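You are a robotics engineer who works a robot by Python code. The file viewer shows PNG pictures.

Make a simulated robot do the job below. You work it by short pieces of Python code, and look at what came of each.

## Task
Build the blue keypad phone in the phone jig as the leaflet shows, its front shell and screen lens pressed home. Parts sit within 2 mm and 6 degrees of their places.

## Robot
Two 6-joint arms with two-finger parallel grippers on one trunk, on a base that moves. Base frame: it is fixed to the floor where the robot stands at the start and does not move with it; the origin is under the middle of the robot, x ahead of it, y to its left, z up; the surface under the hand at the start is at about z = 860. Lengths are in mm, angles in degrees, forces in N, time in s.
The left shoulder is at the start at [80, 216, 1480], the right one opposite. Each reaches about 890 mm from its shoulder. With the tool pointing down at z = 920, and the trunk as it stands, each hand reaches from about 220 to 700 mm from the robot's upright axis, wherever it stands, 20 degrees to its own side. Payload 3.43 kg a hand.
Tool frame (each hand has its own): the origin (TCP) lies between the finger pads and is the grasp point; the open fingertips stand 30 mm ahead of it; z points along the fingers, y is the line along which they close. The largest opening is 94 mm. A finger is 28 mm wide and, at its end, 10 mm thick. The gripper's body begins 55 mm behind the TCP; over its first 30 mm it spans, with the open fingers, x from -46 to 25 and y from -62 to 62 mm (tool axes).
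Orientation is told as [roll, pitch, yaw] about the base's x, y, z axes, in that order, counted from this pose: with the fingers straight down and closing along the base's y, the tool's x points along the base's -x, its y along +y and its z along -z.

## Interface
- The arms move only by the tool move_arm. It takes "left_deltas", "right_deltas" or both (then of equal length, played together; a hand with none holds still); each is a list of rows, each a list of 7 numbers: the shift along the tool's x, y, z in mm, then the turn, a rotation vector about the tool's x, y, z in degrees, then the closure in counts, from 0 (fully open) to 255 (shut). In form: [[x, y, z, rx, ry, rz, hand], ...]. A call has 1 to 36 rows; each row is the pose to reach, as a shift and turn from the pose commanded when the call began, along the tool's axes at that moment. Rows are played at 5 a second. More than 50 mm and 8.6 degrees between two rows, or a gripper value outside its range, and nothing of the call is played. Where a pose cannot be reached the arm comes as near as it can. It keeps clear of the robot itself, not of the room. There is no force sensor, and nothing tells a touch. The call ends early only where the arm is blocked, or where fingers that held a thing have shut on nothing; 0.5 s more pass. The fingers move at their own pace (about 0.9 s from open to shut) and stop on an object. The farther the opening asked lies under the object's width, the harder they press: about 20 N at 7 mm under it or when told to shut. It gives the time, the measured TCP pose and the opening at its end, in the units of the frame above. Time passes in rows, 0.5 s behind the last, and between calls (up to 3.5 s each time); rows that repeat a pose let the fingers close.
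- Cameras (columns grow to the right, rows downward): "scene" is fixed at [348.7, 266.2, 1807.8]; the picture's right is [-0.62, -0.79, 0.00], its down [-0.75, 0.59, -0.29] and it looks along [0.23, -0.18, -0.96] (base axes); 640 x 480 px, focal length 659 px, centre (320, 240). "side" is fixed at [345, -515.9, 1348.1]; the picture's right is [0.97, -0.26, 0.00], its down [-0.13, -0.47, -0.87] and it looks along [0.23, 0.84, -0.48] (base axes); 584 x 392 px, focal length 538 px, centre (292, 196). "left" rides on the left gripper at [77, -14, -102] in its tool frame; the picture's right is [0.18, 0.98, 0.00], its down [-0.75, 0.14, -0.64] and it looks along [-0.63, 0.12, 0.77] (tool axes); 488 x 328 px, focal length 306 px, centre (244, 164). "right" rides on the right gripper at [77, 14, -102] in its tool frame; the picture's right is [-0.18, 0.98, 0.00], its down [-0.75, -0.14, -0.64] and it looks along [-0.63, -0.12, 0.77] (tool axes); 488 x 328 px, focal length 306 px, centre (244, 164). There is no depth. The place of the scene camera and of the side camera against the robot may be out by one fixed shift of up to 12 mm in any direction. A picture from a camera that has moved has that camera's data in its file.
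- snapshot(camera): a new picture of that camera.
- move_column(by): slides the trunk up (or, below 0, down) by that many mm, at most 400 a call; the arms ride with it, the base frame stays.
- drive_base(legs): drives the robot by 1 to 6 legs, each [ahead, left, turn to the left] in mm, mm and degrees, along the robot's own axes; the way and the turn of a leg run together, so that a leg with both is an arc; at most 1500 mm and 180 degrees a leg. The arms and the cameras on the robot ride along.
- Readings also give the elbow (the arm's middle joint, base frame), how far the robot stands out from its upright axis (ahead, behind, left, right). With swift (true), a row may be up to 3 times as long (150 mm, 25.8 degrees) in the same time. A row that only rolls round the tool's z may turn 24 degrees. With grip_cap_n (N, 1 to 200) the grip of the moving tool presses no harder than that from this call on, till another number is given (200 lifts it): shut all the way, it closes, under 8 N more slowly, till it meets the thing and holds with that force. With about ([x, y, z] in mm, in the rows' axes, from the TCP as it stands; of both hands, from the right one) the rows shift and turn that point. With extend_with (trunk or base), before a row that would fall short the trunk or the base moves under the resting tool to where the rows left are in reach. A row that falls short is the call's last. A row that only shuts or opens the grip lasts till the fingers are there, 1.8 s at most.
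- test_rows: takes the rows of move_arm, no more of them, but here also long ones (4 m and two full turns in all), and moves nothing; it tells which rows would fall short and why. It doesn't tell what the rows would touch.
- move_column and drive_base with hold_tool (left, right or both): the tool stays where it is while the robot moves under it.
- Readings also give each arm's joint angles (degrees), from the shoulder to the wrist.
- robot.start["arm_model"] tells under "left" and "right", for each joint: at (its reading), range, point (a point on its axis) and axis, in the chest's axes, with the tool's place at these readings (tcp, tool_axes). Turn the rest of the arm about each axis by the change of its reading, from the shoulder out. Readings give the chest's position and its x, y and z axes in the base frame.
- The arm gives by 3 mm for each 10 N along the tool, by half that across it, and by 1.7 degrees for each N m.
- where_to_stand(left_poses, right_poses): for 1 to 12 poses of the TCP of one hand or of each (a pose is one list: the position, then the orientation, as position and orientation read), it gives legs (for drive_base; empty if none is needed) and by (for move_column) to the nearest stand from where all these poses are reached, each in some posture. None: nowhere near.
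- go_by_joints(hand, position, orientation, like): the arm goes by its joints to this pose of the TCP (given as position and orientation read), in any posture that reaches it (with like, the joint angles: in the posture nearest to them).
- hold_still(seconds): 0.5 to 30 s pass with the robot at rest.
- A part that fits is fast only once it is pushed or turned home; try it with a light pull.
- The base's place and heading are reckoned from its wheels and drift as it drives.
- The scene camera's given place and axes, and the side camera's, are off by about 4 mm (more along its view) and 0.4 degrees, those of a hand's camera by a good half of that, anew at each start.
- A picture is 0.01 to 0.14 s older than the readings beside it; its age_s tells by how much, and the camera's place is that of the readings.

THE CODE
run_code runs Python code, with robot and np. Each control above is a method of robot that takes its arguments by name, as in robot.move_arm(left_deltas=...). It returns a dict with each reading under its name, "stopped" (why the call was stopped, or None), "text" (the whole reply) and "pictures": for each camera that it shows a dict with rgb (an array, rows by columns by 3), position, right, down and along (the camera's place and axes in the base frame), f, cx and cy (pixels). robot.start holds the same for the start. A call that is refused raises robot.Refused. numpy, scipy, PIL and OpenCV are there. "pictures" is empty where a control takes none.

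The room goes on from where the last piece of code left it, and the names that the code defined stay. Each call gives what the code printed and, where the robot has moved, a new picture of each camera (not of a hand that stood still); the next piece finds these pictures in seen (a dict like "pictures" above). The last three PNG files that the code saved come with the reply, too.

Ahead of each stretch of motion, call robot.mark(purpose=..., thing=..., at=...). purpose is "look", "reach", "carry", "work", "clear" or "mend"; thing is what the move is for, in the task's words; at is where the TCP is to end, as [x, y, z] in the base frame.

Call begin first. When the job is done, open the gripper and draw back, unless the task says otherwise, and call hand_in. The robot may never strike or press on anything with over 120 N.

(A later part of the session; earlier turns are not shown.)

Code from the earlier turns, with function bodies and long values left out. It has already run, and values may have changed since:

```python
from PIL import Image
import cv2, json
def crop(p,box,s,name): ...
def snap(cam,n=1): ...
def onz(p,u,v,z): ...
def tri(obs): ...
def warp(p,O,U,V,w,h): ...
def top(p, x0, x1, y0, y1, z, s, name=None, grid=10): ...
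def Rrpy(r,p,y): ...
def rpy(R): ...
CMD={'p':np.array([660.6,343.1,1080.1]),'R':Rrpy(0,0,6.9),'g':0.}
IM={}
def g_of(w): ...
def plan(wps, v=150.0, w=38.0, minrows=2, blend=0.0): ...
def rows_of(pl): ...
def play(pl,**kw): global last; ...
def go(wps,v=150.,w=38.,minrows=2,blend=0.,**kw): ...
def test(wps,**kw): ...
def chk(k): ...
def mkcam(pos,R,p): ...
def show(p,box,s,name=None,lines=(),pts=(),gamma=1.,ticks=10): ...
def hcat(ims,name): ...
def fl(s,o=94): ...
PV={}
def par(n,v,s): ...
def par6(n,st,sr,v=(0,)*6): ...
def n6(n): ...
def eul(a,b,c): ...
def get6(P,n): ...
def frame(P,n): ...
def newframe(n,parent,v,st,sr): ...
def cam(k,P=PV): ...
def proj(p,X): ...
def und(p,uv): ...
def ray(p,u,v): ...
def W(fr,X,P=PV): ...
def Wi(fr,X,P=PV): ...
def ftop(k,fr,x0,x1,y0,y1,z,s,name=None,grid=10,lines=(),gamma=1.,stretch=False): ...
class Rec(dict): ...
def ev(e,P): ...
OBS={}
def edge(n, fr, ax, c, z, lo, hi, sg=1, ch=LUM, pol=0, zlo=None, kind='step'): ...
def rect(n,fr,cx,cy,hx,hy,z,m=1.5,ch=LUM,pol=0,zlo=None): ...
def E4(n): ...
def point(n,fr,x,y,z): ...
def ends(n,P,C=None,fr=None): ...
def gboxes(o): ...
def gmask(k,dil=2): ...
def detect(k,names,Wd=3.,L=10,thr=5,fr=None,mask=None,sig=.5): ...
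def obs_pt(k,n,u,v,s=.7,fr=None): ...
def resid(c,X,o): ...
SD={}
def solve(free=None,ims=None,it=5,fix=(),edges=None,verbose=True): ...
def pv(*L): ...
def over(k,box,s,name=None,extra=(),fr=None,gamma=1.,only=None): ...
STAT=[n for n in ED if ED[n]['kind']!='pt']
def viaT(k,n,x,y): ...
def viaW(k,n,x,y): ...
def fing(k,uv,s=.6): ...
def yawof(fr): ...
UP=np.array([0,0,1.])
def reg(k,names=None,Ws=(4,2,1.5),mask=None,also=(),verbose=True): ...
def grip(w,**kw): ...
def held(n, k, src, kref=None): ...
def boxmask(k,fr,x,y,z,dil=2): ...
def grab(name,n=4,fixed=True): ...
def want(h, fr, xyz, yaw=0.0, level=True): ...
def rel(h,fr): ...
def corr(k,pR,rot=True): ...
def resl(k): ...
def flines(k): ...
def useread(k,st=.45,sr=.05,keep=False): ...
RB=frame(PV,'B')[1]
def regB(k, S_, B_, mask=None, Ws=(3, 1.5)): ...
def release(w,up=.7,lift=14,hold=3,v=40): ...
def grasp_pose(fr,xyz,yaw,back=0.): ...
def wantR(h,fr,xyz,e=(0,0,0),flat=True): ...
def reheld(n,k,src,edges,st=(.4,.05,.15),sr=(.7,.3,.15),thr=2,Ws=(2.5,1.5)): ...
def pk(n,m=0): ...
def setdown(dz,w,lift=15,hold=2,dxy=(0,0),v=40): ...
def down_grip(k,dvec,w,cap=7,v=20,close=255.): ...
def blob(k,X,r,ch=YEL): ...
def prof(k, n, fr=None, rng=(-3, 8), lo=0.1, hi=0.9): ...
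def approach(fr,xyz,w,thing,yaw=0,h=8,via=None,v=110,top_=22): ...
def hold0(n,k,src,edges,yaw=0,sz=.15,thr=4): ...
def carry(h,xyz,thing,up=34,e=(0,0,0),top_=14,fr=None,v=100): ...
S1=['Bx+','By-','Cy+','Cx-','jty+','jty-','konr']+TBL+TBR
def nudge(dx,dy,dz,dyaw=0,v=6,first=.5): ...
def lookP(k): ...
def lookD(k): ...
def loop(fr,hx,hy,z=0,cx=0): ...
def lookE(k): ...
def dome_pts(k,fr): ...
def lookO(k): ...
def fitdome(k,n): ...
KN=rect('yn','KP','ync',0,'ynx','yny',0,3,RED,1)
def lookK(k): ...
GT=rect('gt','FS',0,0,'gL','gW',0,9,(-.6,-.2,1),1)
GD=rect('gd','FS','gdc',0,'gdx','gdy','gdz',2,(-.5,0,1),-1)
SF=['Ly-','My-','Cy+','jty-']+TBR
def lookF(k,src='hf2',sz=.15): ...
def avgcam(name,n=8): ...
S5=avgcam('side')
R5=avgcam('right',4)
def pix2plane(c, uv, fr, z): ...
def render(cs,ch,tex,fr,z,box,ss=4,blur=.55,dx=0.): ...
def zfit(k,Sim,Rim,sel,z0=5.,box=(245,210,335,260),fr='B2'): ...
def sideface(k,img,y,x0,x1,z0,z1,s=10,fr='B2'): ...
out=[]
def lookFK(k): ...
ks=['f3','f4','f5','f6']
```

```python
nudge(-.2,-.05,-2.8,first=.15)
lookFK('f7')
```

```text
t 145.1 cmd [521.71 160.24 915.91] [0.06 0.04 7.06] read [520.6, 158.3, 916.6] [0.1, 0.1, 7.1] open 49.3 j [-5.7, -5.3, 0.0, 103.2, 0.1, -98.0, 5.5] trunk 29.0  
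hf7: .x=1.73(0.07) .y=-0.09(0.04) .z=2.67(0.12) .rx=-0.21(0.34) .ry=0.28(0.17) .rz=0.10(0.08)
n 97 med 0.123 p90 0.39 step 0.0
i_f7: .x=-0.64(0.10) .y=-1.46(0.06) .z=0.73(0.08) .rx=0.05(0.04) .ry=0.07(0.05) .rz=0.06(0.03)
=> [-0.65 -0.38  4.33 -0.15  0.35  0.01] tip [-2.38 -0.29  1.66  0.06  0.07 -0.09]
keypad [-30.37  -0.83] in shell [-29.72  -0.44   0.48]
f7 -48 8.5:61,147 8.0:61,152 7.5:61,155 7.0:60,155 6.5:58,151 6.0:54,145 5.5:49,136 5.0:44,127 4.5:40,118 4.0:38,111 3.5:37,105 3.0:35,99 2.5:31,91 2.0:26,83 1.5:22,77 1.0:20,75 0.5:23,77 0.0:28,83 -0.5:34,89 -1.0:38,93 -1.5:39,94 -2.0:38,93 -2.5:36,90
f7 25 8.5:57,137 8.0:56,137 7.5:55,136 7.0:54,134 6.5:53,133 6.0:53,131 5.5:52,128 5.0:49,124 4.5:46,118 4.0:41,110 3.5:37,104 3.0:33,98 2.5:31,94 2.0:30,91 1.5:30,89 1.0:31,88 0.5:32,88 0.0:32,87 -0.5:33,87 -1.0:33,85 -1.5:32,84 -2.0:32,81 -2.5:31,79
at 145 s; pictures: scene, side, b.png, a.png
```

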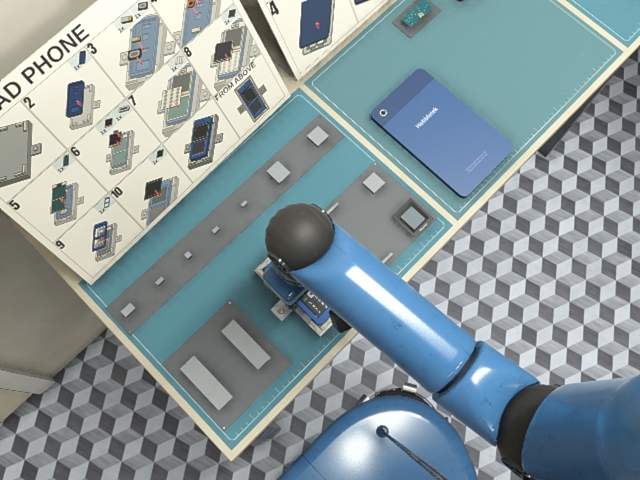

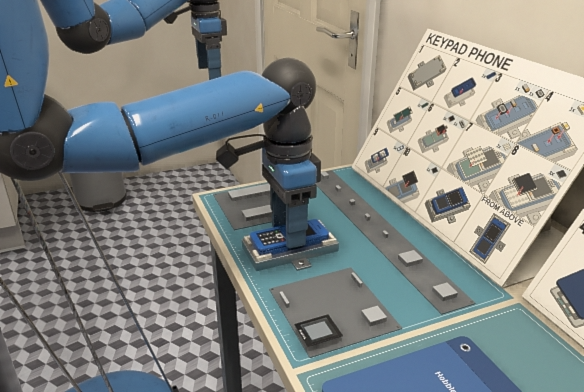

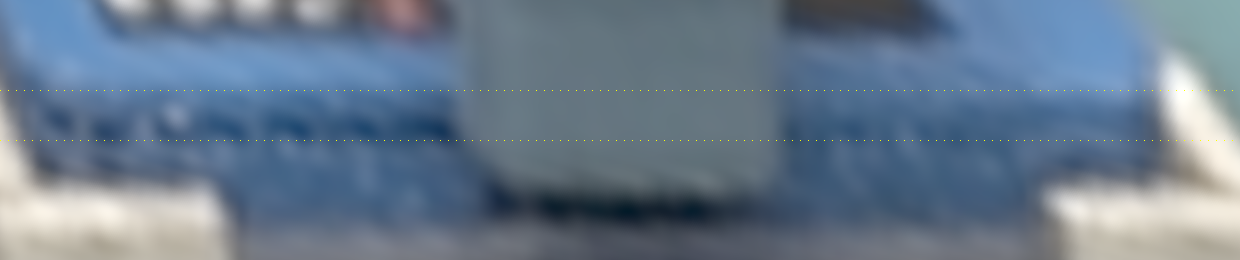

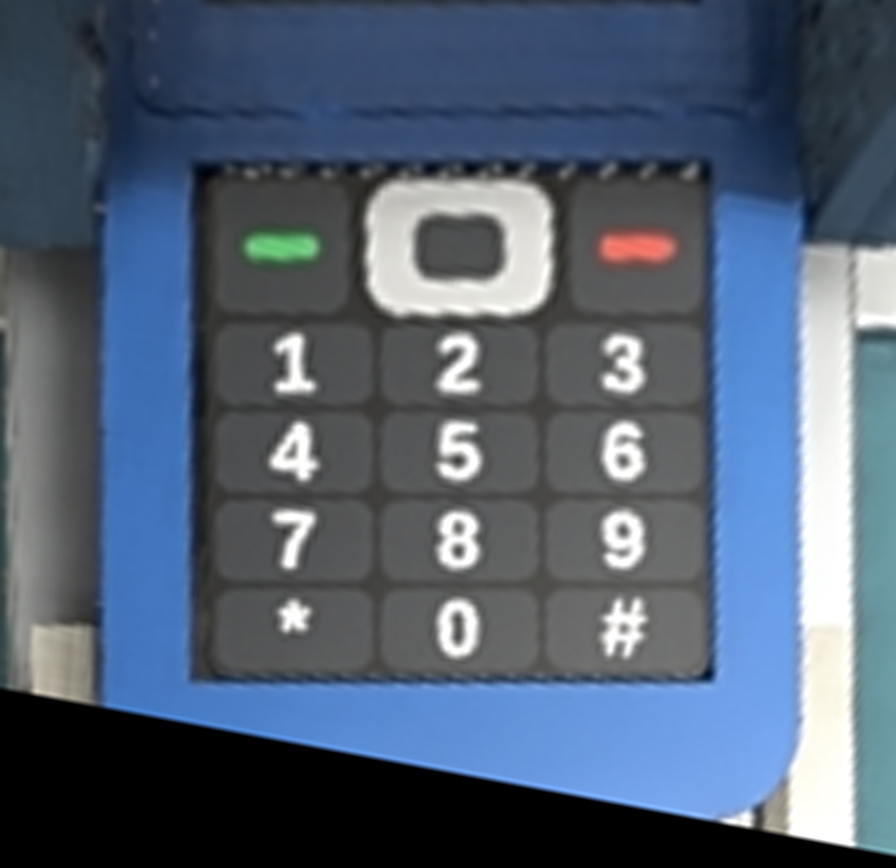

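```python
robot.mark(purpose='work',thing='front shell',at=(CMD['p']-1*UP).tolist())
nudge(.25,0,-3)
lookFK('f8')
```

```text
t 146.3 cmd [521.96 160.28 912.91] [0.06 0.04 7.06] read [521.2, 157.8, 916.7] [0.2, -0.1, 7.1] open 49.3 j [-5.6, -5.3, 0.0, 103.0, 0.3, -97.6, 5.4] trunk 29.0  
hf8: .x=1.73(0.07) .y=-0.10(0.04) .z=2.69(0.12) .rx=-0.19(0.34) .ry=-0.27(0.17) .rz=0.12(0.08)
n 97 med 0.162 p90 0.51 step 0.005
i_f8: .x=-0.36(0.10) .y=-1.63(0.06) .z=2.66(0.09) .rx=0.23(0.04) .ry=-0.12(0.05) .rz=0.03(0.03)
=> [-0.04 -0.53  3.3   0.02 -0.41 -0.01] tip [-1.76 -0.42  0.6   0.21 -0.14 -0.12]
keypad [-30.39  -0.74] in shell [-30.34  -0.21   1.92]
f8 -48 8.5:48,115 8.0:55,131 7.5:59,143 7.0:61,150 6.5:61,154 6.0:61,156 5.5:60,155 5.0:57,151 4.5:53,144 4.0:47,134 3.5:41,122 3.0:34,112 2.5:30,103 2.0:29,98 1.5:30,96 1.0:33,96 0.5:35,97 0.0:37,97 -0.5:37,96 -1.0:36,93 -1.5:34,91 -2.0:33,88 -2.5:32,86
f8 25 8.5:52,127 8.0:54,130 7.5:53,130 7.0:52,130 6.5:50,128 6.0:49,126 5.5:48,125 5.0:48,123 4.5:47,121 4.0:45,117 3.5:42,112 3.0:39,106 2.5:36,101 2.0:34,98 1.5:33,96 1.0:33,94 0.5:34,94 0.0:34,93 -0.5:34,91 -1.0:33,90 -1.5:33,87 -2.0:31,85 -2.5:31,83
at 146 s; pictures: scene, side, b.png, a.png
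```

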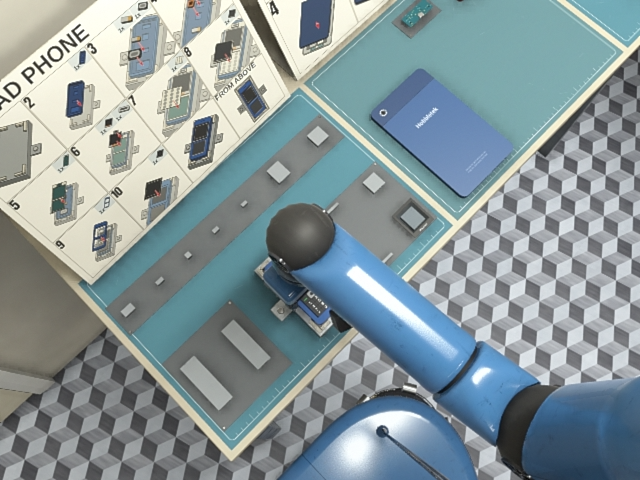

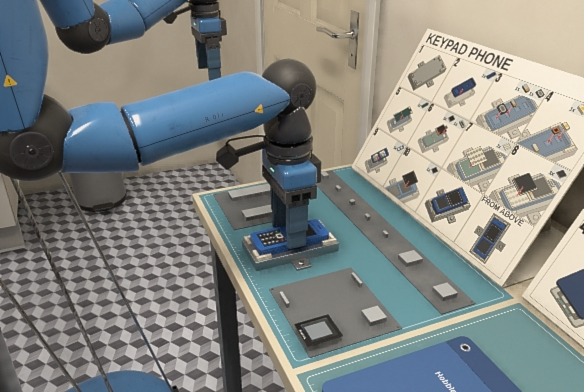

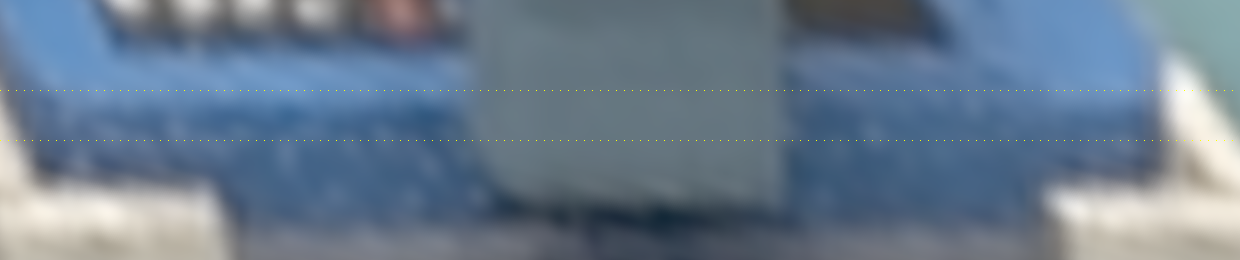

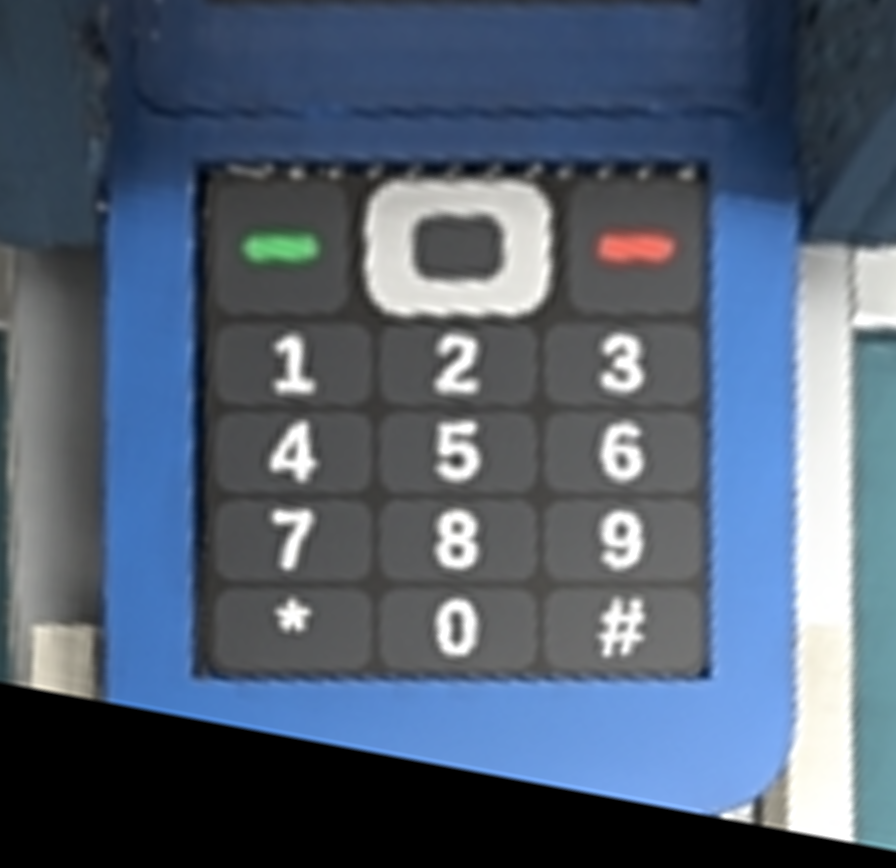

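```python
p0=CMD['p'].copy()
pl=plan([(p0-5*UP,None,None)],v=12);play(pl)
grab('f9')
go([(p0+5.2*UP,None,None)],v=14)
lookFK('f10')
reg('f9',S1,Ws=(6,3,1.5),mask=boxmask('f10','hf10',(-58,58),(-25,25),(-4,0),0));print('tip when pressing',rel('@f9','B2'))
Image.fromarray(np.vstack([show(cam(k+'_side'),(240,212,340,262),9,gamma=.7) for k in ['f8','f9','f10']])).save('c.png')
```

```text
t 147.4 cmd [521.96 160.28 907.91] [0.06 0.04 7.06] read [521.2, 157.9, 916.6] [0.1, -0.1, 7.1] open 49.3 j [-5.6, -5.2, 0.0, 102.8, 0.2, -97.6, 5.4] trunk 29.0  
t 149.1 cmd [521.96 160.28 918.11] [0.06 0.04 7.06] read [521.8, 158.5, 918.2] [0.0, 0.2, 7.1] open 49.3 j [-5.7, -5.2, 0.0, 103.3, 0.1, -98.3, 5.5] trunk 29.0  
hf10: .x=1.76(0.07) .y=-0.09(0.04) .z=2.74(0.12) .rx=-0.10(0.34) .ry=-0.38(0.17) .rz=0.15(0.08)
n 96 med 0.132 p90 0.4 step 0.0
i_f10: .x=-0.19(0.10) .y=-1.40(0.06) .z=-0.05(0.08) .rx=-0.02(0.04) .ry=0.15(0.05) .rz=0.04(0.03)
=> [ 0.05 -0.42  5.83 -0.1  -0.23  0.04] tip [-1.72 -0.32  3.09 -0.    0.15 -0.11]
keypad [-30.54  -0.98] in shell [-30.58  -0.54  -0.7 ]
f10 -48 8.5:61,156 8.0:60,156 7.5:58,154 7.0:55,148 6.5:51,140 6.0:45,130 5.5:39,120 5.0:34,111 4.5:32,105 4.0:32,101 3.5:33,100 3.0:34,99 2.5:35,99 2.0:36,99 1.5:37,99 1.0:37,98 0.5:36,98 0.0:36,97 -0.5:35,96 -1.0:35,95 -1.5:34,94 -2.0:35,93 -2.5:35,92
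f10 25 8.5:52,132 8.0:51,131 7.5:51,130 7.0:51,128 6.5:50,125 6.0:47,120 5.5:43,114 5.0:38,108 4.5:35,103 4.0:33,100 3.5:33,98 3.0:33,97 2.5:34,97 2.0:35,97 1.5:35,96 1.0:35,96 0.5:35,96 0.0:35,95 -0.5:34,94 -1.0:34,92 -1.5:33,90 -2.0:33,89 -2.5:33,87
n 9 med 0.023 p90 0.62 step 0.0
i_f9: .x=0.28(0.14) .y=-3.53(0.11) .z=1.68(0.24) .rx=0.04(0.05) .ry=-0.14(0.05) .rz=0.05(0.05)
tip when pressing [-1.36 -2.49 -5.39  0.02 -0.14 -0.1 ]
at 149 s; pictures: scene, side, b.png, a.png, c.png
```

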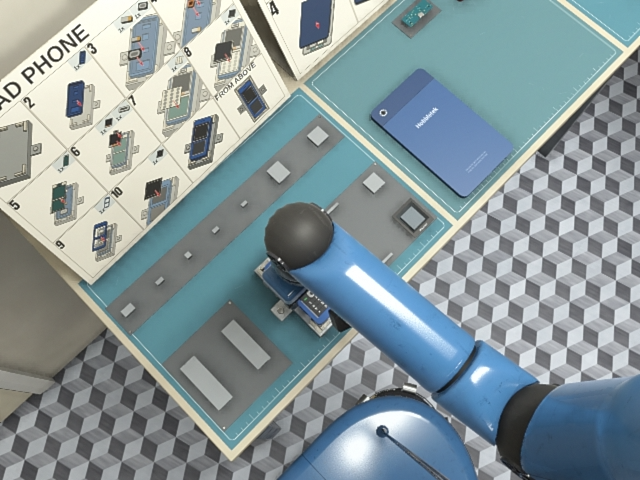

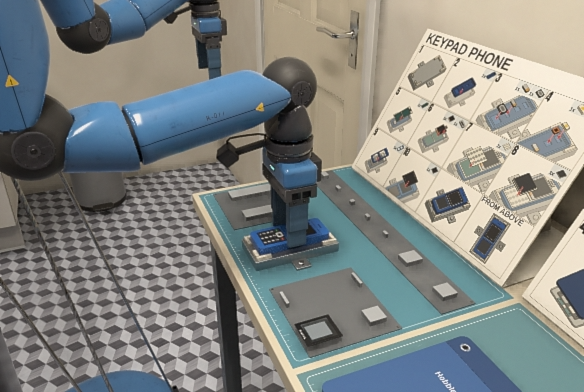

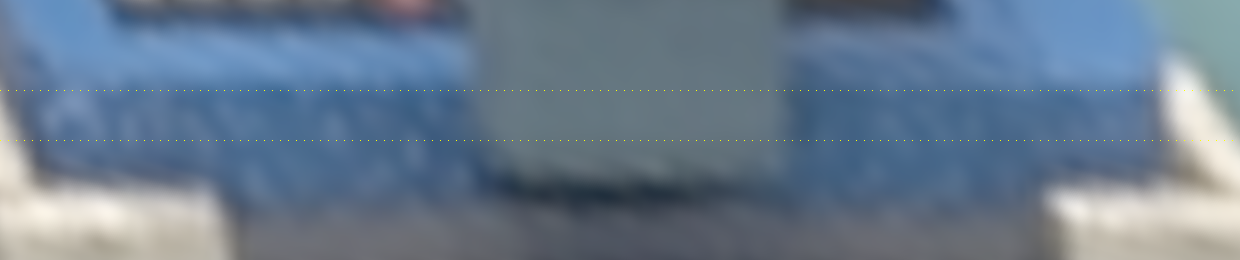

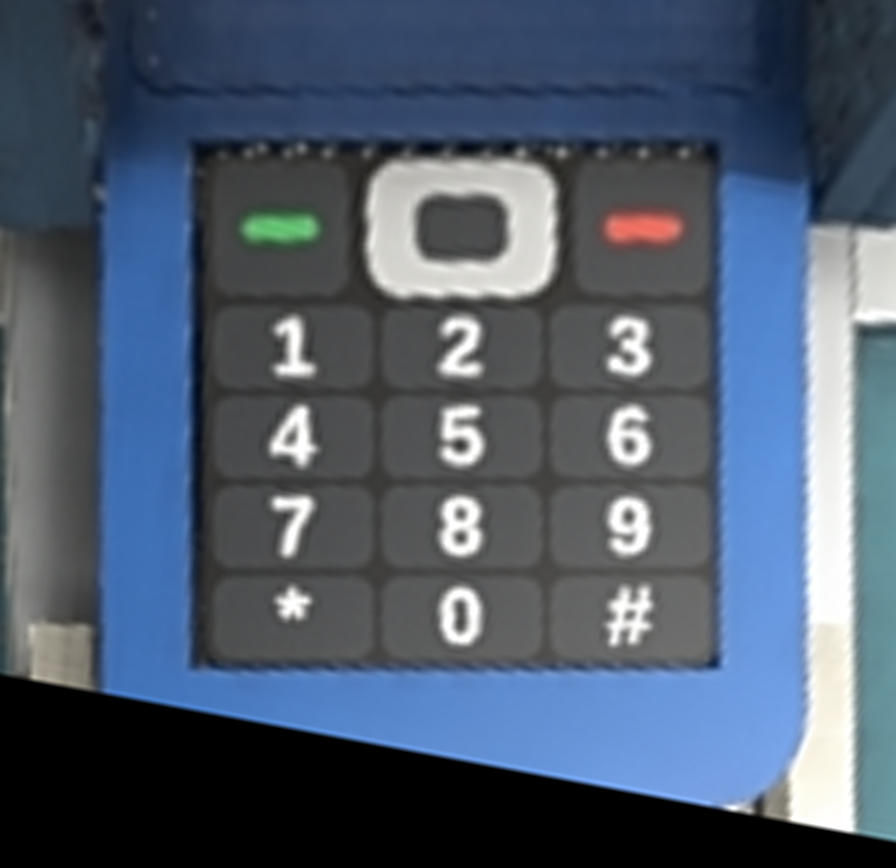

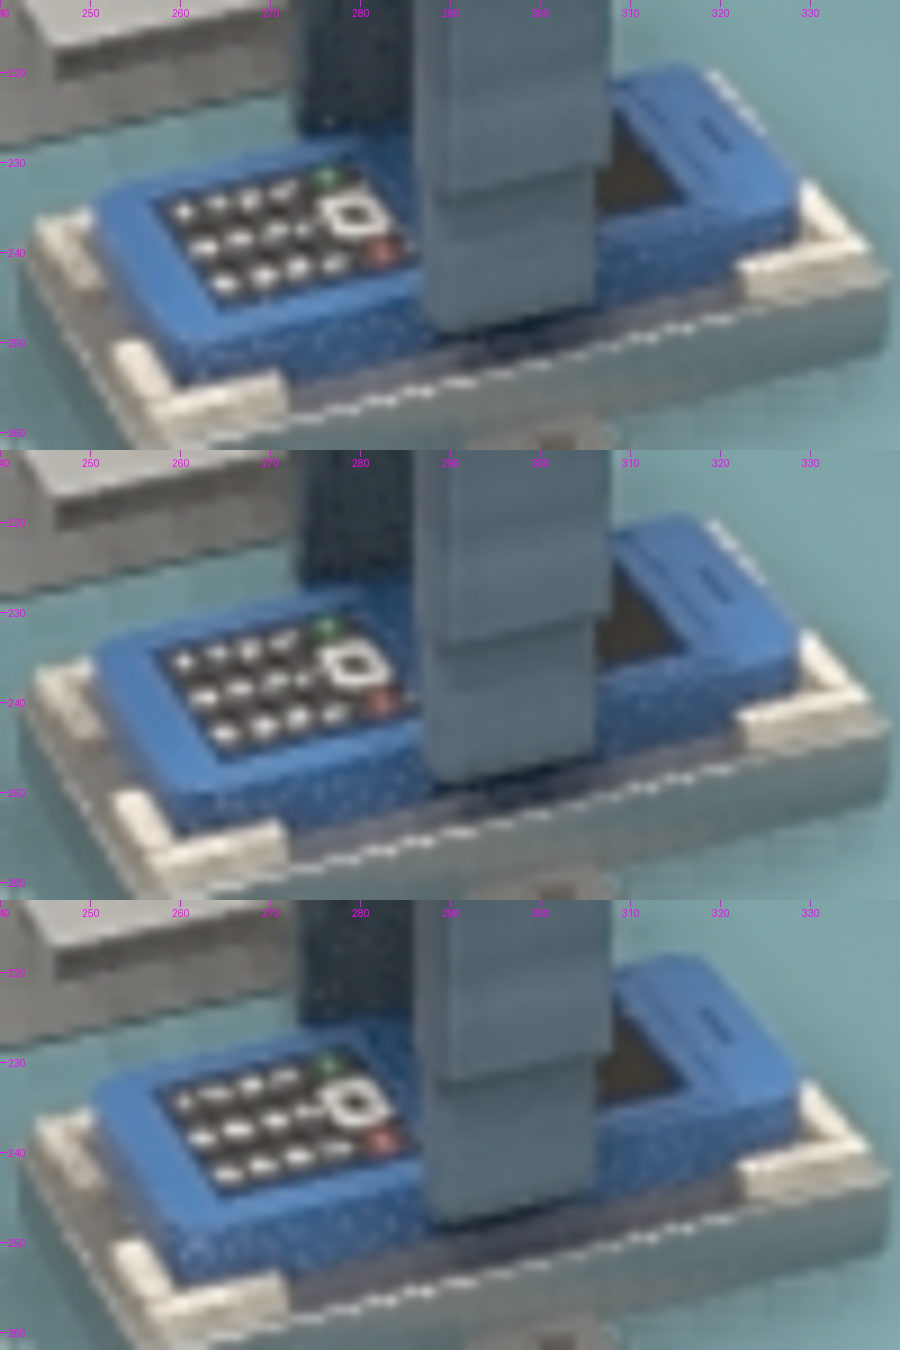

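```python
for key in [k for k in OBS if k[0]=='f9']: OBS.pop(key)
print(list(IM.keys()))
Lc=W('T',[-41,-187,10.3])
vis=[]
for k in IM:
    try:
        c=cam(k)
    except Exception as e: continue
    if (Lc-c['position'])@c['along']<20: continue
    uv=proj(c,Lc);H,W_=c['rgb'].shape[:2]
    if 0<uv[0]<W_ and 0<uv[1]<H and not k.endswith('scene') and not k.endswith('side'):
        if not gmask(k)[int(uv[1]),int(uv[0])]: vis.append(k);print(k,uv.round(0),np.linalg.norm(Lc-c['position']).round(0))
ims=[ftop(k,'T',-80,0,-227,-147,10.3,5,gamma=.8) for k in ['f10_scene','f10_side','f1','f2']]
Image.fromarray(np.vstack([np.hstack(ims[:2]),np.hstack(ims[2:])])).save('a.png')
```

```text
['s_scene', 's_side', 'd0', 'd0_scene', 'd0_side', 'a1', 'a1_scene', 'a1_side', 'a2', 'a2_scene', 'a2_side', 's_left', 's_right', 'a3', 'a3_scene', 'a3_side', 'a4', 'a4_scene', 'a4_side', 'a5', 'a5_scene', 'a5_side', 'a6', 'a6_scene', 'a6_side', 'a6b', 'a7', 'a7_scene', 'a7_side', 'a8', 'a8_scene', 'a8_side', 'm1', 'm1_scene', 'm1_side', 'm2', 'm2_scene', 'm2_side', 'm3', 'm3_scene', 'm3_side', 'm4', 'm4_scene', 'm4_side', 'm5', 'm5_scene', 'm5_side', 'm6', 'm6_scene', 'm6_side', 's1', 's1_scene', 's1_side', 's2', 's2_scene', 's2_side', 's3', 's3_scene', 's3_side', 's4', 's4_scene', 's4_side', 's5', 's5_scene', 's5_side', 's6', 's6_scene', 's6_side', 's7', 's7_scene', 's7_side', 's8', 's8_scene', 's8_side', 'c1', 'c1_scene', 'c1_side', 'c2', 'c2_scene', 'c2_side', 'c3', 'c3_scene', 'c3_side', 'c4', 'c4_scene', 'c4_side', 'c5', 'c5_scene', 'c5_side', 'l1', 'l1_scene', 'l1_side', 'l1b', 'l1b_scene', 'l1b_side', 'l2', 'l2_scene', 'l2_side', 'l3', 'l3_scene', 'l3_side', 'l4', 'l4_scene', 'l4_side', 'l5', 'l5_scene', 'l5_side', 'l6', 'l6_scene', 'l6_side', 'p1', 'p1_scene', 'p1_side', 'p2', 'p2_scene',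 'p2_side', 'p3', 'p3_scene', 'p3_side', 'p4', 'p4_scene', 'p4_side', 'p5', 'p5_scene', 'p5_side', 'p6', 'p6_scene', 'p6_side', 'p7', 'p7_scene', 'p7_side', 'd1', 'd1_scene', 'd1_side', 'd2', 'd2_scene', 'd2_side', 'd3', 'd3_scene', 'd3_side', 'd4', 'd4_scene', 'd4_side', 'd5', 'd5_scene', 'd5_side', 'd6', 'd6_scene', 'd6_side', 'e1', 'e1_scene', 'e1_side', 'e2', 'e2_scene', 'e2_side', 'e3', 'e3_scene', 'e3_side', 'e4', 'e4_scene', 'e4_side', 'e5', 'e5_scene', 'e5_side', 'e6', 'e6_scene', 'e6_side', 'o1', 'o1_scene', 'o1_side', 'o2', 'o2_scene', 'o2_side', 'o3', 'o3_scene', 'o3_side', 'o4', 'o4_scene', 'o4_side', 'o5', 'o5_scene', 'o5_side', 'o6', 'o6_scene', 'o6_side', 'o7', 'o7_scene', 'o7_side', 'o8', 'o8_scene', 'o8_side', 'k1', 'k1_scene', 'k1_side', 'k2', 'k2_scene', 'k2_side', 'k3', 'k3_scene', 'k3_side', 'k4', 'k4_scene', 'k4_side', 'k5', 'k5_scene', 'k5_side', 'k6', 'k6_scene', 'k6_side', 'f1', 'f1_scene', 'f1_side', 'f2', 'f2_scene', 'f2_side', 'f3', 'f3_scene', 'f3_side', 'f4', 'f4_scene', 'f4_side', 'f5', 'f5_scene', 'f5_side', 'f6', 'f6_scene', 'f6_side', 'f7', 'f7_scene', 'f7_side', 'f8', 'f8_scene', 'f8_side', 'f9', 'f9_scene', 'f9_side', 'f10', 'f10_scene', 'f10_side']
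f1 [71. 67.] 170.0
f2 [63. 73.] 165.0
at 149 s; pictures: a.png
```

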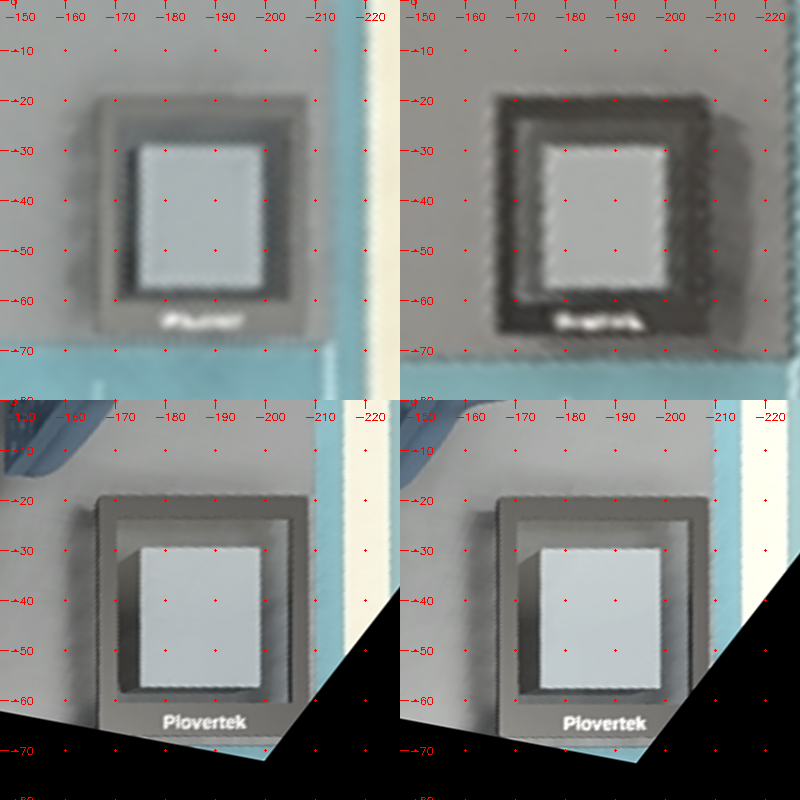

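```python
newframe('LN','T',[-43.2,-187.4,10.6,0,0,0],(2,2,1.5),(.01,.01,2))
for n,v,s in [('zL',24.2,1),('zW',21.2,1),('zH',.8,.25),('zwc',1.2,1),('zwx',18.3,1),('zwy',17.2,1),('zpx',14.2,1),('zpy',12.2,1)]: par(n,v,s)
ZO=rect('zo','LN',0,0,'zL','zW',0,m=3,pol=-1,zlo='-zH')
ZW=rect('zw','LN','zwc',0,'zwx','zwy',0,m=2,pol=0)
ZP=rect('zp','LN',0,0,'zpx','zpy','-zH',m=2,pol=1)
ims=['f10_scene','f10_side','f1','f2']
for Wd in (2.5,1.5):
    for k in ims: detect(k,ZO+ZP+(ZW if len(k)<4 else []),Wd,thr=3)
    solve(['LN','zL','zW','zH','zwc','zwx','zwy','zpx','zpy'],ims,edges=ZO+ZW+ZP)
pv('LN');print({k:(round(PV[k],2),round(SD[k],2)) for k in PV if k.startswith('z')})
for k in ims: print(k,{n:round(o['r'].mean(),2) for (kk,n),o in OBS.items() if kk==k and n.startswith('z')})
over('f1',(0,0,160,140),7,'a.png',only=ZO+ZW+ZP)
for f in ['DS','DM','KP','FS','DP','D']:
    if f+'.x' in PV: print(f,rel(f,'T'))
print(sorted({k.split('.')[0] for k in PV if '.' in k and not k.startswith('i_') and k[0].isupper()}))
```

```text
n 189 med 0.172 p90 0.39 step 0.001
n 191 med 0.169 p90 0.4 step 0.0
LN: .x=-43.40(0.04) .y=-187.47(0.06) .z=10.49(0.10) .rx=0.00(0.01) .ry=-0.00(0.01) .rz=0.11(0.10)
{'zL': (np.float64(24.12), np.float64(0.04)), 'zW': (np.float64(21.15), np.float64(0.05)), 'zH': (np.float64(0.76), np.float64(0.07)), 'zwc': (np.float64(0.93), np.float64(0.05)), 'zwx': (np.float64(18.29), np.float64(0.04)), 'zwy': (np.float64(17.01), np.float64(0.04)), 'zpx': (np.float64(14.02), np.float64(0.04)), 'zpy': (np.float64(12.05), np.float64(0.04))}
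f10_scene {'zox-': np.float64(-1.28), 'zox+': np.float64(0.16), 'zoy-': np.float64(-0.02), 'zoy+': np.float64(-0.94), 'zpx-': np.float64(-0.04), 'zpx+': np.float64(0.14), 'zpy-': np.float64(0.06), 'zpy+': np.float64(-0.22)}
f10_side {'zox-': np.float64(0.05), 'zox+': np.float64(-0.01), 'zoy-': np.float64(0.05), 'zoy+': np.float64(-0.0), 'zpx-': np.float64(-0.01), 'zpx+': np.float64(0.24), 'zpy-': np.float64(0.03), 'zpy+': np.float64(-0.12)}
f1 {'zox-': np.float64(0.51), 'zox+': np.float64(0.28), 'zoy-': np.float64(0.1), 'zoy+': np.float64(0.12), 'zpx-': np.float64(0.28), 'zpx+': np.float64(0.16), 'zpy-': np.float64(-0.08), 'zpy+': np.float64(-0.06), 'zwx-': np.float64(0.38), 'zwx+': np.float64(0.23), 'zwy-': np.float64(-0.15), 'zwy+': np.float64(-0.16)}
f2 {'zox-': np.float64(-0.24), 'zox+': np.float64(-0.16), 'zoy-': np.float64(0.23), 'zoy+': np.float64(0.29), 'zpx-': np.float64(-0.42), 'zpx+': np.float64(-0.36), 'zpy-': np.float64(-0.03), 'zpy+': np.float64(0.02), 'zwx-': np.float64(-0.36), 'zwx+': np.float64(-0.25), 'zwy-': np.float64(-0.07), 'zwy+': np.float64(-0.11)}
KP [  37.02 -187.47   13.9    -0.03   -0.      0.06]
FS [  -3.31 -112.4    13.35    0.06    0.09    0.02]
['B', 'B2', 'BS', 'Bc3', 'Bc4', 'Bc5', 'Bd3', 'Bd4', 'Bd5', 'Bd6', 'Be3', 'Be4', 'Be5', 'Be6', 'Bk3', 'Bk4', 'Bk5', 'Bk6', 'Bl4', 'Bl5', 'Bl6', 'Bm5', 'Bm6', 'Bo4', 'Bo5', 'Bo6', 'Bo7', 'Bo8', 'Bp3', 'Bp4', 'Bp5', 'Bp6', 'Bp7', 'Bs4', 'Bs5', 'Bs6', 'Bs7', 'Bs8', 'CA', 'CP', 'DI', 'DO', 'Dp', 'EA', 'EP', 'Ep', 'FS', 'J', 'KP', 'Kp', 'Kqf10', 'Kqf3', 'Kqf4', 'Kqf5', 'Kqf6', 'Kqf7', 'Kqf8', 'L2', 'LE', 'LN', 'LP', 'MO', 'MOp', 'MP', 'Op', 'PC', 'Q', 'Q0', 'SP', 'SPp', 'T']
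at 149 s; pictures: a.png
```

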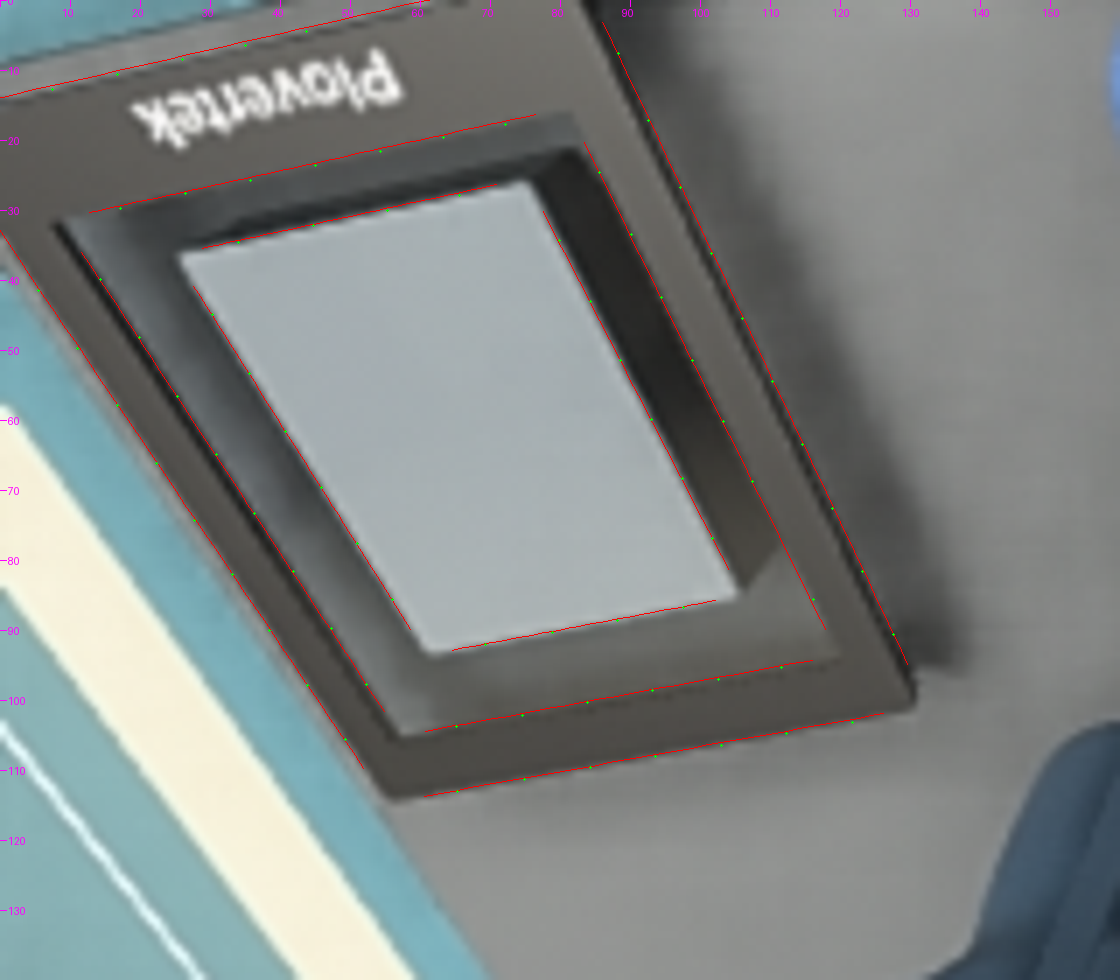

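```python
robot.mark(purpose='clear',thing='front shell',at=(CMD['p']+12*UP).tolist())
setdown(2.6,56,lift=14,hold=3,dxy=(.1,.1))
grab('f11')
approach('LN',[10,0,-1.4],50,'screen lens',h=7,top_=20)
grab('z1')
reg('f11',S1,Ws=(3,1.5),mask=boxmask('f11','B2',(-59,59),(-26,26),(-4,4),0))
newframe('F','B2',[-.3,-.3,3.4,0,0,0],(1,1,.15),(.01,.01,.5))
for Wd in(2,1.3):
    detect('f11',GD+['gkx-','gky+','gtx+','gty-','gty+'],Wd,fr='F',thr=3);solve(['F'],['f11'],verbose=False)
pv('F');resl('f11')
over('f11',(140,0,340,215),5,'a.png')
show(cam('z1'),(100,0,400,240),4,'b.png')
```

```text
t 151.2 cmd [522.04 160.39 929.51] [0.06 0.04 7.06] read [521.6, 158.2, 929.6] [0.0, 0.1, 7.1] open 55.9 j [-5.6, -5.1, 0.0, 105.3, 0.1, -100.3, 5.5] trunk 29.0  
t 154.2 cmd [518.06 -31.68 905.91] [0.   0.   7.41] read [517.6, -33.7, 905.2] [0.0, 0.2, 7.5] open 49.7 j [28.2, -3.5, 0.0, 99.3, -0.1, -95.9, -28.8] trunk 29.0  
n 46 med 0.064 p90 0.36 step 0.0
i_f11: .x=-0.09(0.12) .y=-1.90(0.07) .z=0.14(0.10) .rx=-0.04(0.04) .ry=0.05(0.05) .rz=0.02(0.04)
F: .x=0.13(0.07) .y=-0.32(0.04) .z=3.72(0.11) .rx=0.00(0.01) .ry=-0.00(0.01) .rz=-0.12(0.07)
f11 {'Bx+': -0.03, 'By-': 0.05, 'Cy+': 0.04, 'jty+': -0.18, 'jty-': -0.32, 'konr': 0.31, 'tbl': 0.08, 'tbln': -0.14, 'tblf': 0.2, 'tbr': 0.05, 'tbrn': -0.02, 'gdx-': 0.13, 'gdx+': 0.38, 'gdy-': 0.05, 'gdy+': 0.04, 'gkx-': -0.48, 'gky+': 0.03, 'gtx+': 0.24, 'gty-': -0.54, 'gty+': 0.13}
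at 154 s; pictures: scene, right, side, a.png, b.png
```

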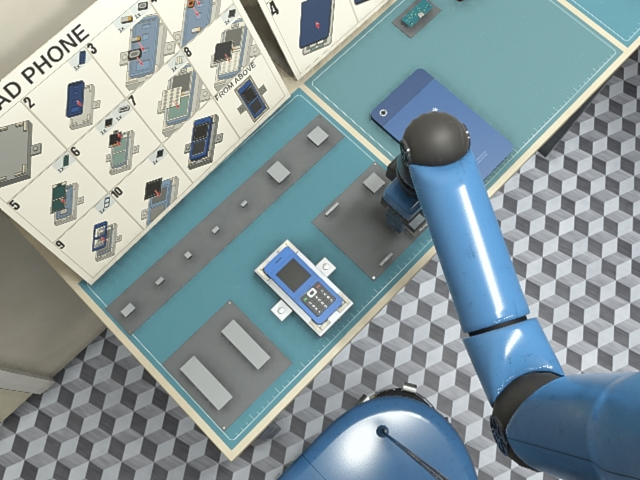

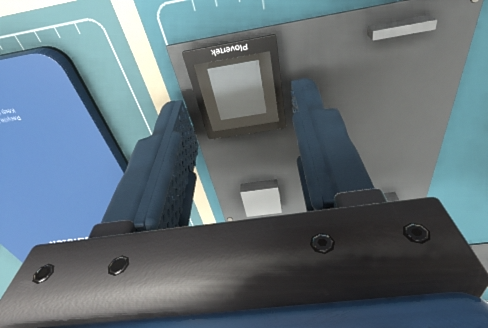

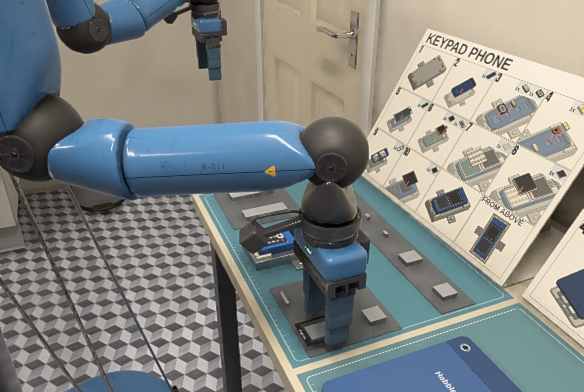

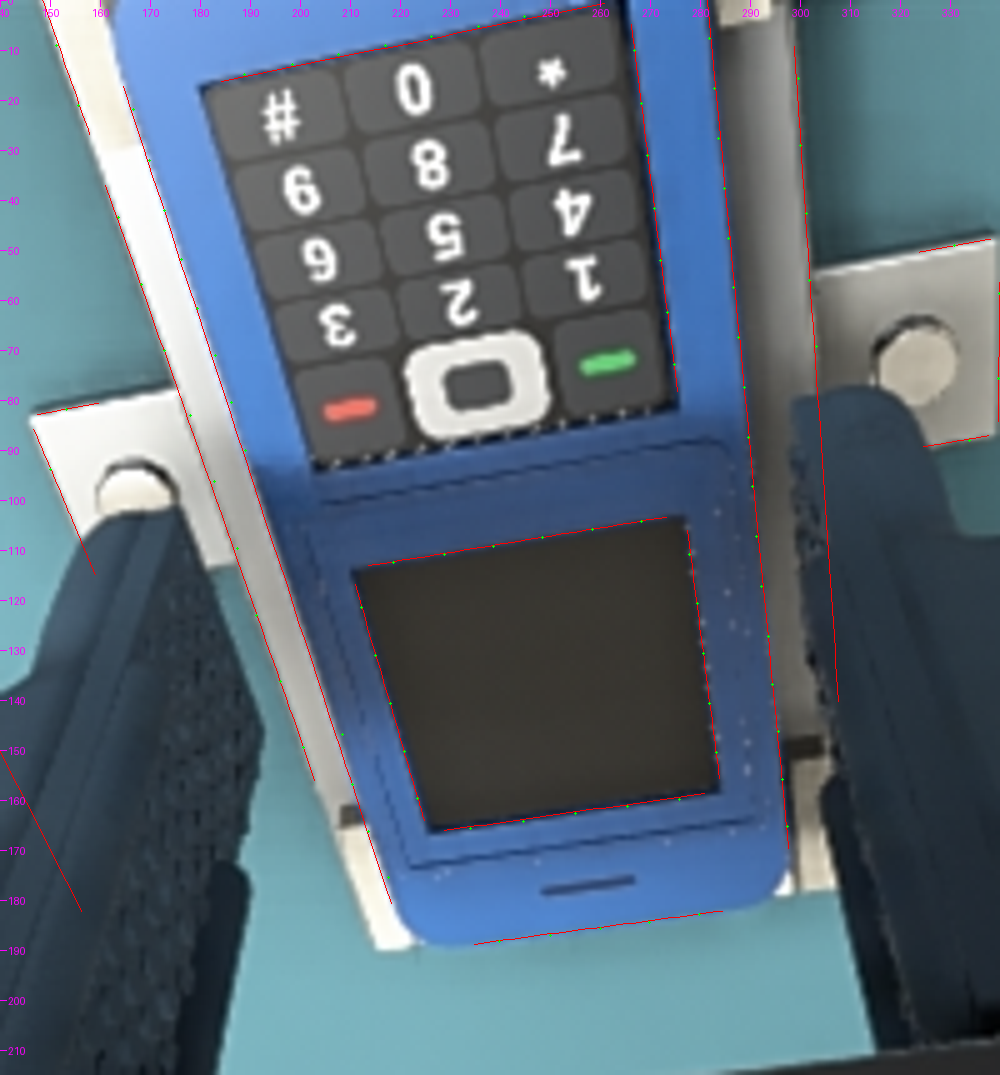

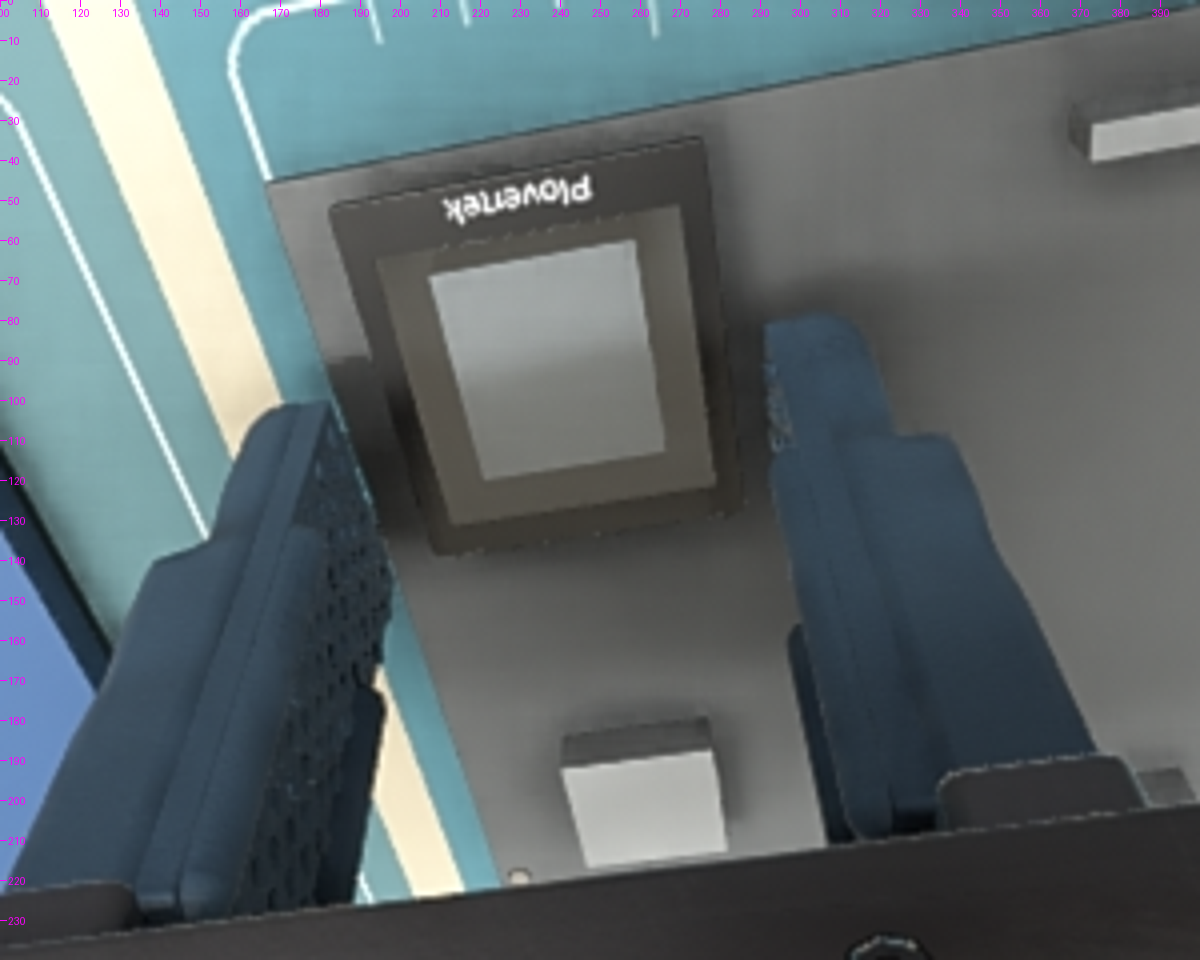

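```python
print(STAT,SF)
print([n for (k,n) in OBS if k=='k1'])
st=[n for (k,n) in OBS if k=='k1' and not n.startswith('y')]
st=sorted(set(st)|{n for n in STAT if n[0] in 'CLM' or n.startswith('tk')})
reg('z1',st,Ws=(4,2,1.5),mask=boxmask('z1','LN',(-25,25),(-22,22),(-1,0),0))
for Wd in (2,1.3):
    detect('z1',ZO+ZP+ZW,Wd,thr=3);solve(['i_z1','LN','zL','zW','zH','zwc','zwx','zwy','zpx','zpy'],['z1','f1','f2','f10_side','f10_scene'])
pv('LN');pv('i_z1');resl('z1');print({k:(round(float(PV[k]),2)) for k in PV if k.startswith('z')})
print('tip',rel('@z1','LN'))
over('z1',(100,0,400,240),4,'a.png')
for n in sorted({k.split('.')[0] for k in PV if k.startswith('ho') or k.startswith('hd')}):
    if n+'.x' in PV: pv(n)
```

```text
['Ax-', 'Ax+', 'Bx-', 'Bx+', 'By-', 'Cx-', 'Cx+', 'Cy+', 'Mx-', 'My+', 'My-', 'Lx-', 'Ly+', 'Ly+2', 'Ly-', 'Ly-2', 'Lx+', 'tk0', 'tk1', 'tk2', 'tk3', 'tk4', 'tk5', 'tk6', 'tk7'] ['Ly-', 'My-', 'Cy+', 'jty-', 'tbr', 'tbrn', 'tbrf']
['Ax-', 'Ly-', 'My-', 'yfx-', 'yfy-', 'yfy+', 'ykx-', 'ykx+', 'yky-', 'yky+', 'ynx-', 'ynx+', 'yny-', 'yny+', 'gtx+', 'gty-', 'gty+', 'gdx+', 'gdy-', 'gdy+', 'glx+', 'gly-']
n 33 med 0.16 p90 0.4 step 0.001
i_z1: .x=-0.17(0.08) .y=-1.76(0.08) .z=-0.89(0.12) .rx=-0.07(0.05) .ry=0.19(0.05) .rz=0.03(0.04)
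n 499 med 0.175 p90 0.43 step 0.004
n 497 med 0.176 p90 0.43 step 0.006
LN: .x=-43.43(0.03) .y=-187.42(0.05) .z=10.60(0.09) .rx=0.00(0.01) .ry=-0.00(0.01) .rz=0.08(0.09)
i_z1: .x=-0.25(0.06) .y=-1.85(0.06) .z=-0.99(0.10) .rx=-0.03(0.04) .ry=0.19(0.05) .rz=0.02(0.04)
z1 {'Cx-': -0.33, 'Cy+': -0.14, 'Lx-': 0.35, 'My-': 0.16, 'tk7': 0.41, 'zox-': 0.01, 'zox+': -0.24, 'zoy-': -0.16, 'zoy+': -0.08, 'zpx-': 0.05, 'zpx+': -0.09, 'zpy-': -0.08, 'zpy+': 0.22, 'zwx-': 0.05, 'zwx+': 0.38, 'zwy-': 0.77, 'zwy+': -0.8}
{'zL': 24.09, 'zW': 21.11, 'zH': 0.8, 'zwc': 0.99, 'zwx': 18.31, 'zwy': 17.11, 'zpx': 13.99, 'zpy': 12.01}
tip [ 9.99 -0.4   4.36 -0.05  0.2   0.05]
hd2: .x=0.06(0.06) .y=-0.01(0.06) .z=1.78(0.08) .rx=-0.02(0.42) .ry=-0.13(0.20) .rz=-0.09(0.18)
hd3: .x=0.09(0.06) .y=-0.01(0.06) .z=1.79(0.08) .rx=-0.21(0.36) .ry=-0.27(0.23) .rz=-0.18(0.15)
hd4: .x=-0.04(0.07) .y=0.01(0.06) .z=1.79(0.08) .rx=0.04(0.38) .ry=-0.63(0.25) .rz=-0.16(0.16)
hd5: .x=0.09(0.06) .y=0.01(0.06) .z=1.78(0.08) .rx=-0.10(0.37) .ry=-0.24(0.23) .rz=-0.12(0.15)
ho3: .x=-12.09(0.08) .y=0.00(0.07) .z=1.70(0.14) .rx=0.30(0.63) .ry=0.24(0.30) .rz=0.00(0.31)
ho4: .x=-12.09 .y=0.00 .z=1.70 .rx=0.30 .ry=0.24 .rz=0.00
ho5: .x=-12.09 .y=0.00 .z=1.70 .rx=0.30 .ry=0.24 .rz=0.00
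ho6: .x=-12.09 .y=0.00 .z=1.70 .rx=0.30 .ry=0.24 .rz=0.00
ho7: .x=-12.09 .y=0.00 .z=1.70 .rx=0.30 .ry=0.24 .rz=0.00
at 154 s; pictures: a.png
```

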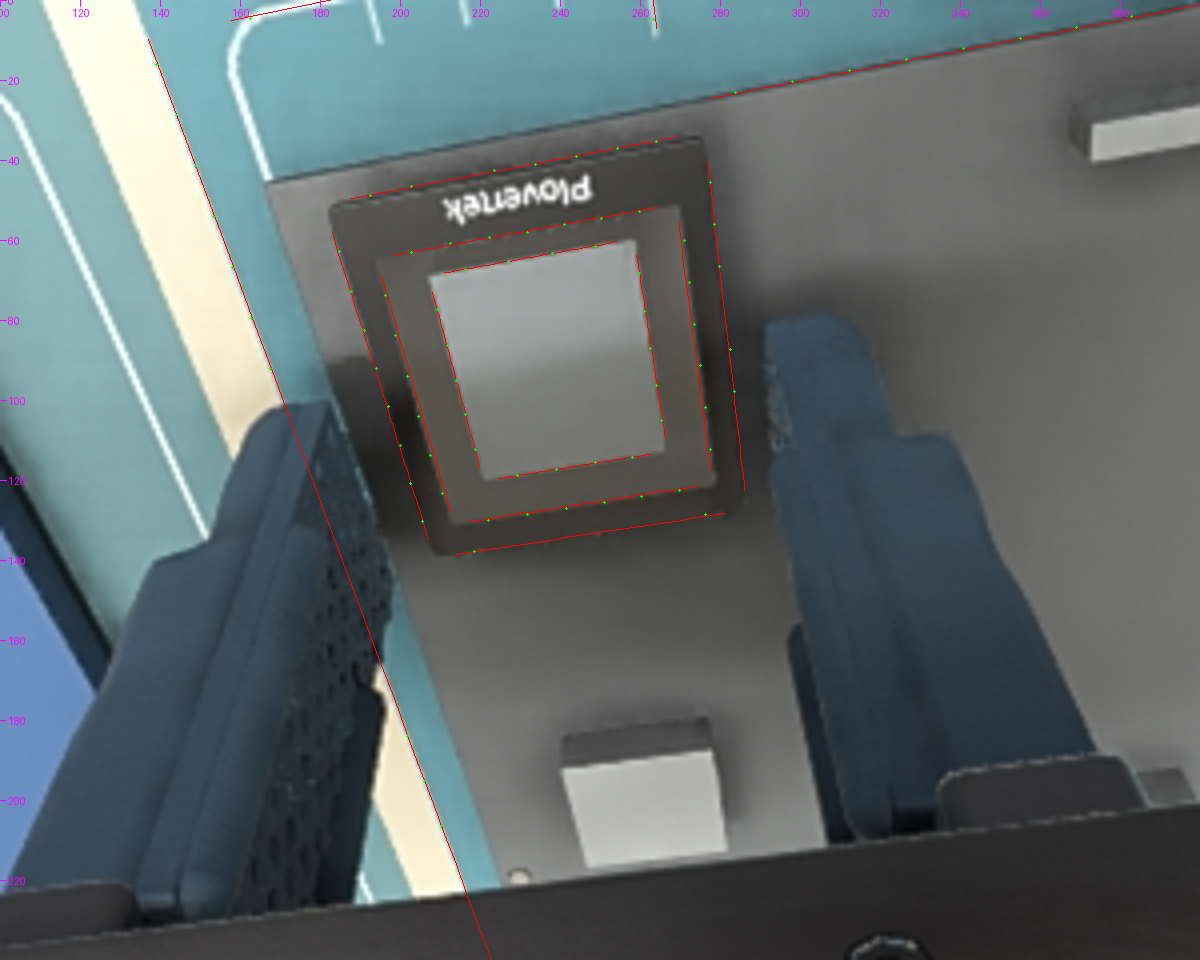

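```python
Ru=frame(PV,'@z1')[1]
go([(CMD['p']+Ru@np.array([0,.25,-6.1]),None,46.3)],v=20)
grab('z2')
def regL(k):
    for Wd in (3,1.5):
        detect(k,st,Wd,L=14,thr=4,mask=boxmask(k,'LN',(-25,25),(-22,22),(-1,0),0));detect(k,ZP,Wd,thr=3);solve(['i_'+k],[k],verbose=False)
    pv('i_'+k);print('tip',rel('@'+k,'LN'))
regL('z2')
```

```text
t 155.6 cmd [518.01 -31.44 899.81] [0.   0.   7.41] read [516.7, -33.2, 899.2] [-0.1, 0.2, 7.5] open 46.8 j [28.1, -3.5, 0.0, 98.2, -0.1, -94.8, -28.7] trunk 29.0  
i_z2: .x=-0.12(0.06) .y=-1.49(0.05) .z=-0.75(0.10) .rx=-0.14(0.04) .ry=0.17(0.05) .rz=0.02(0.04)
tip [10.14  0.13 -1.51 -0.16  0.19  0.04]
at 156 s; pictures: scene, right, side
```

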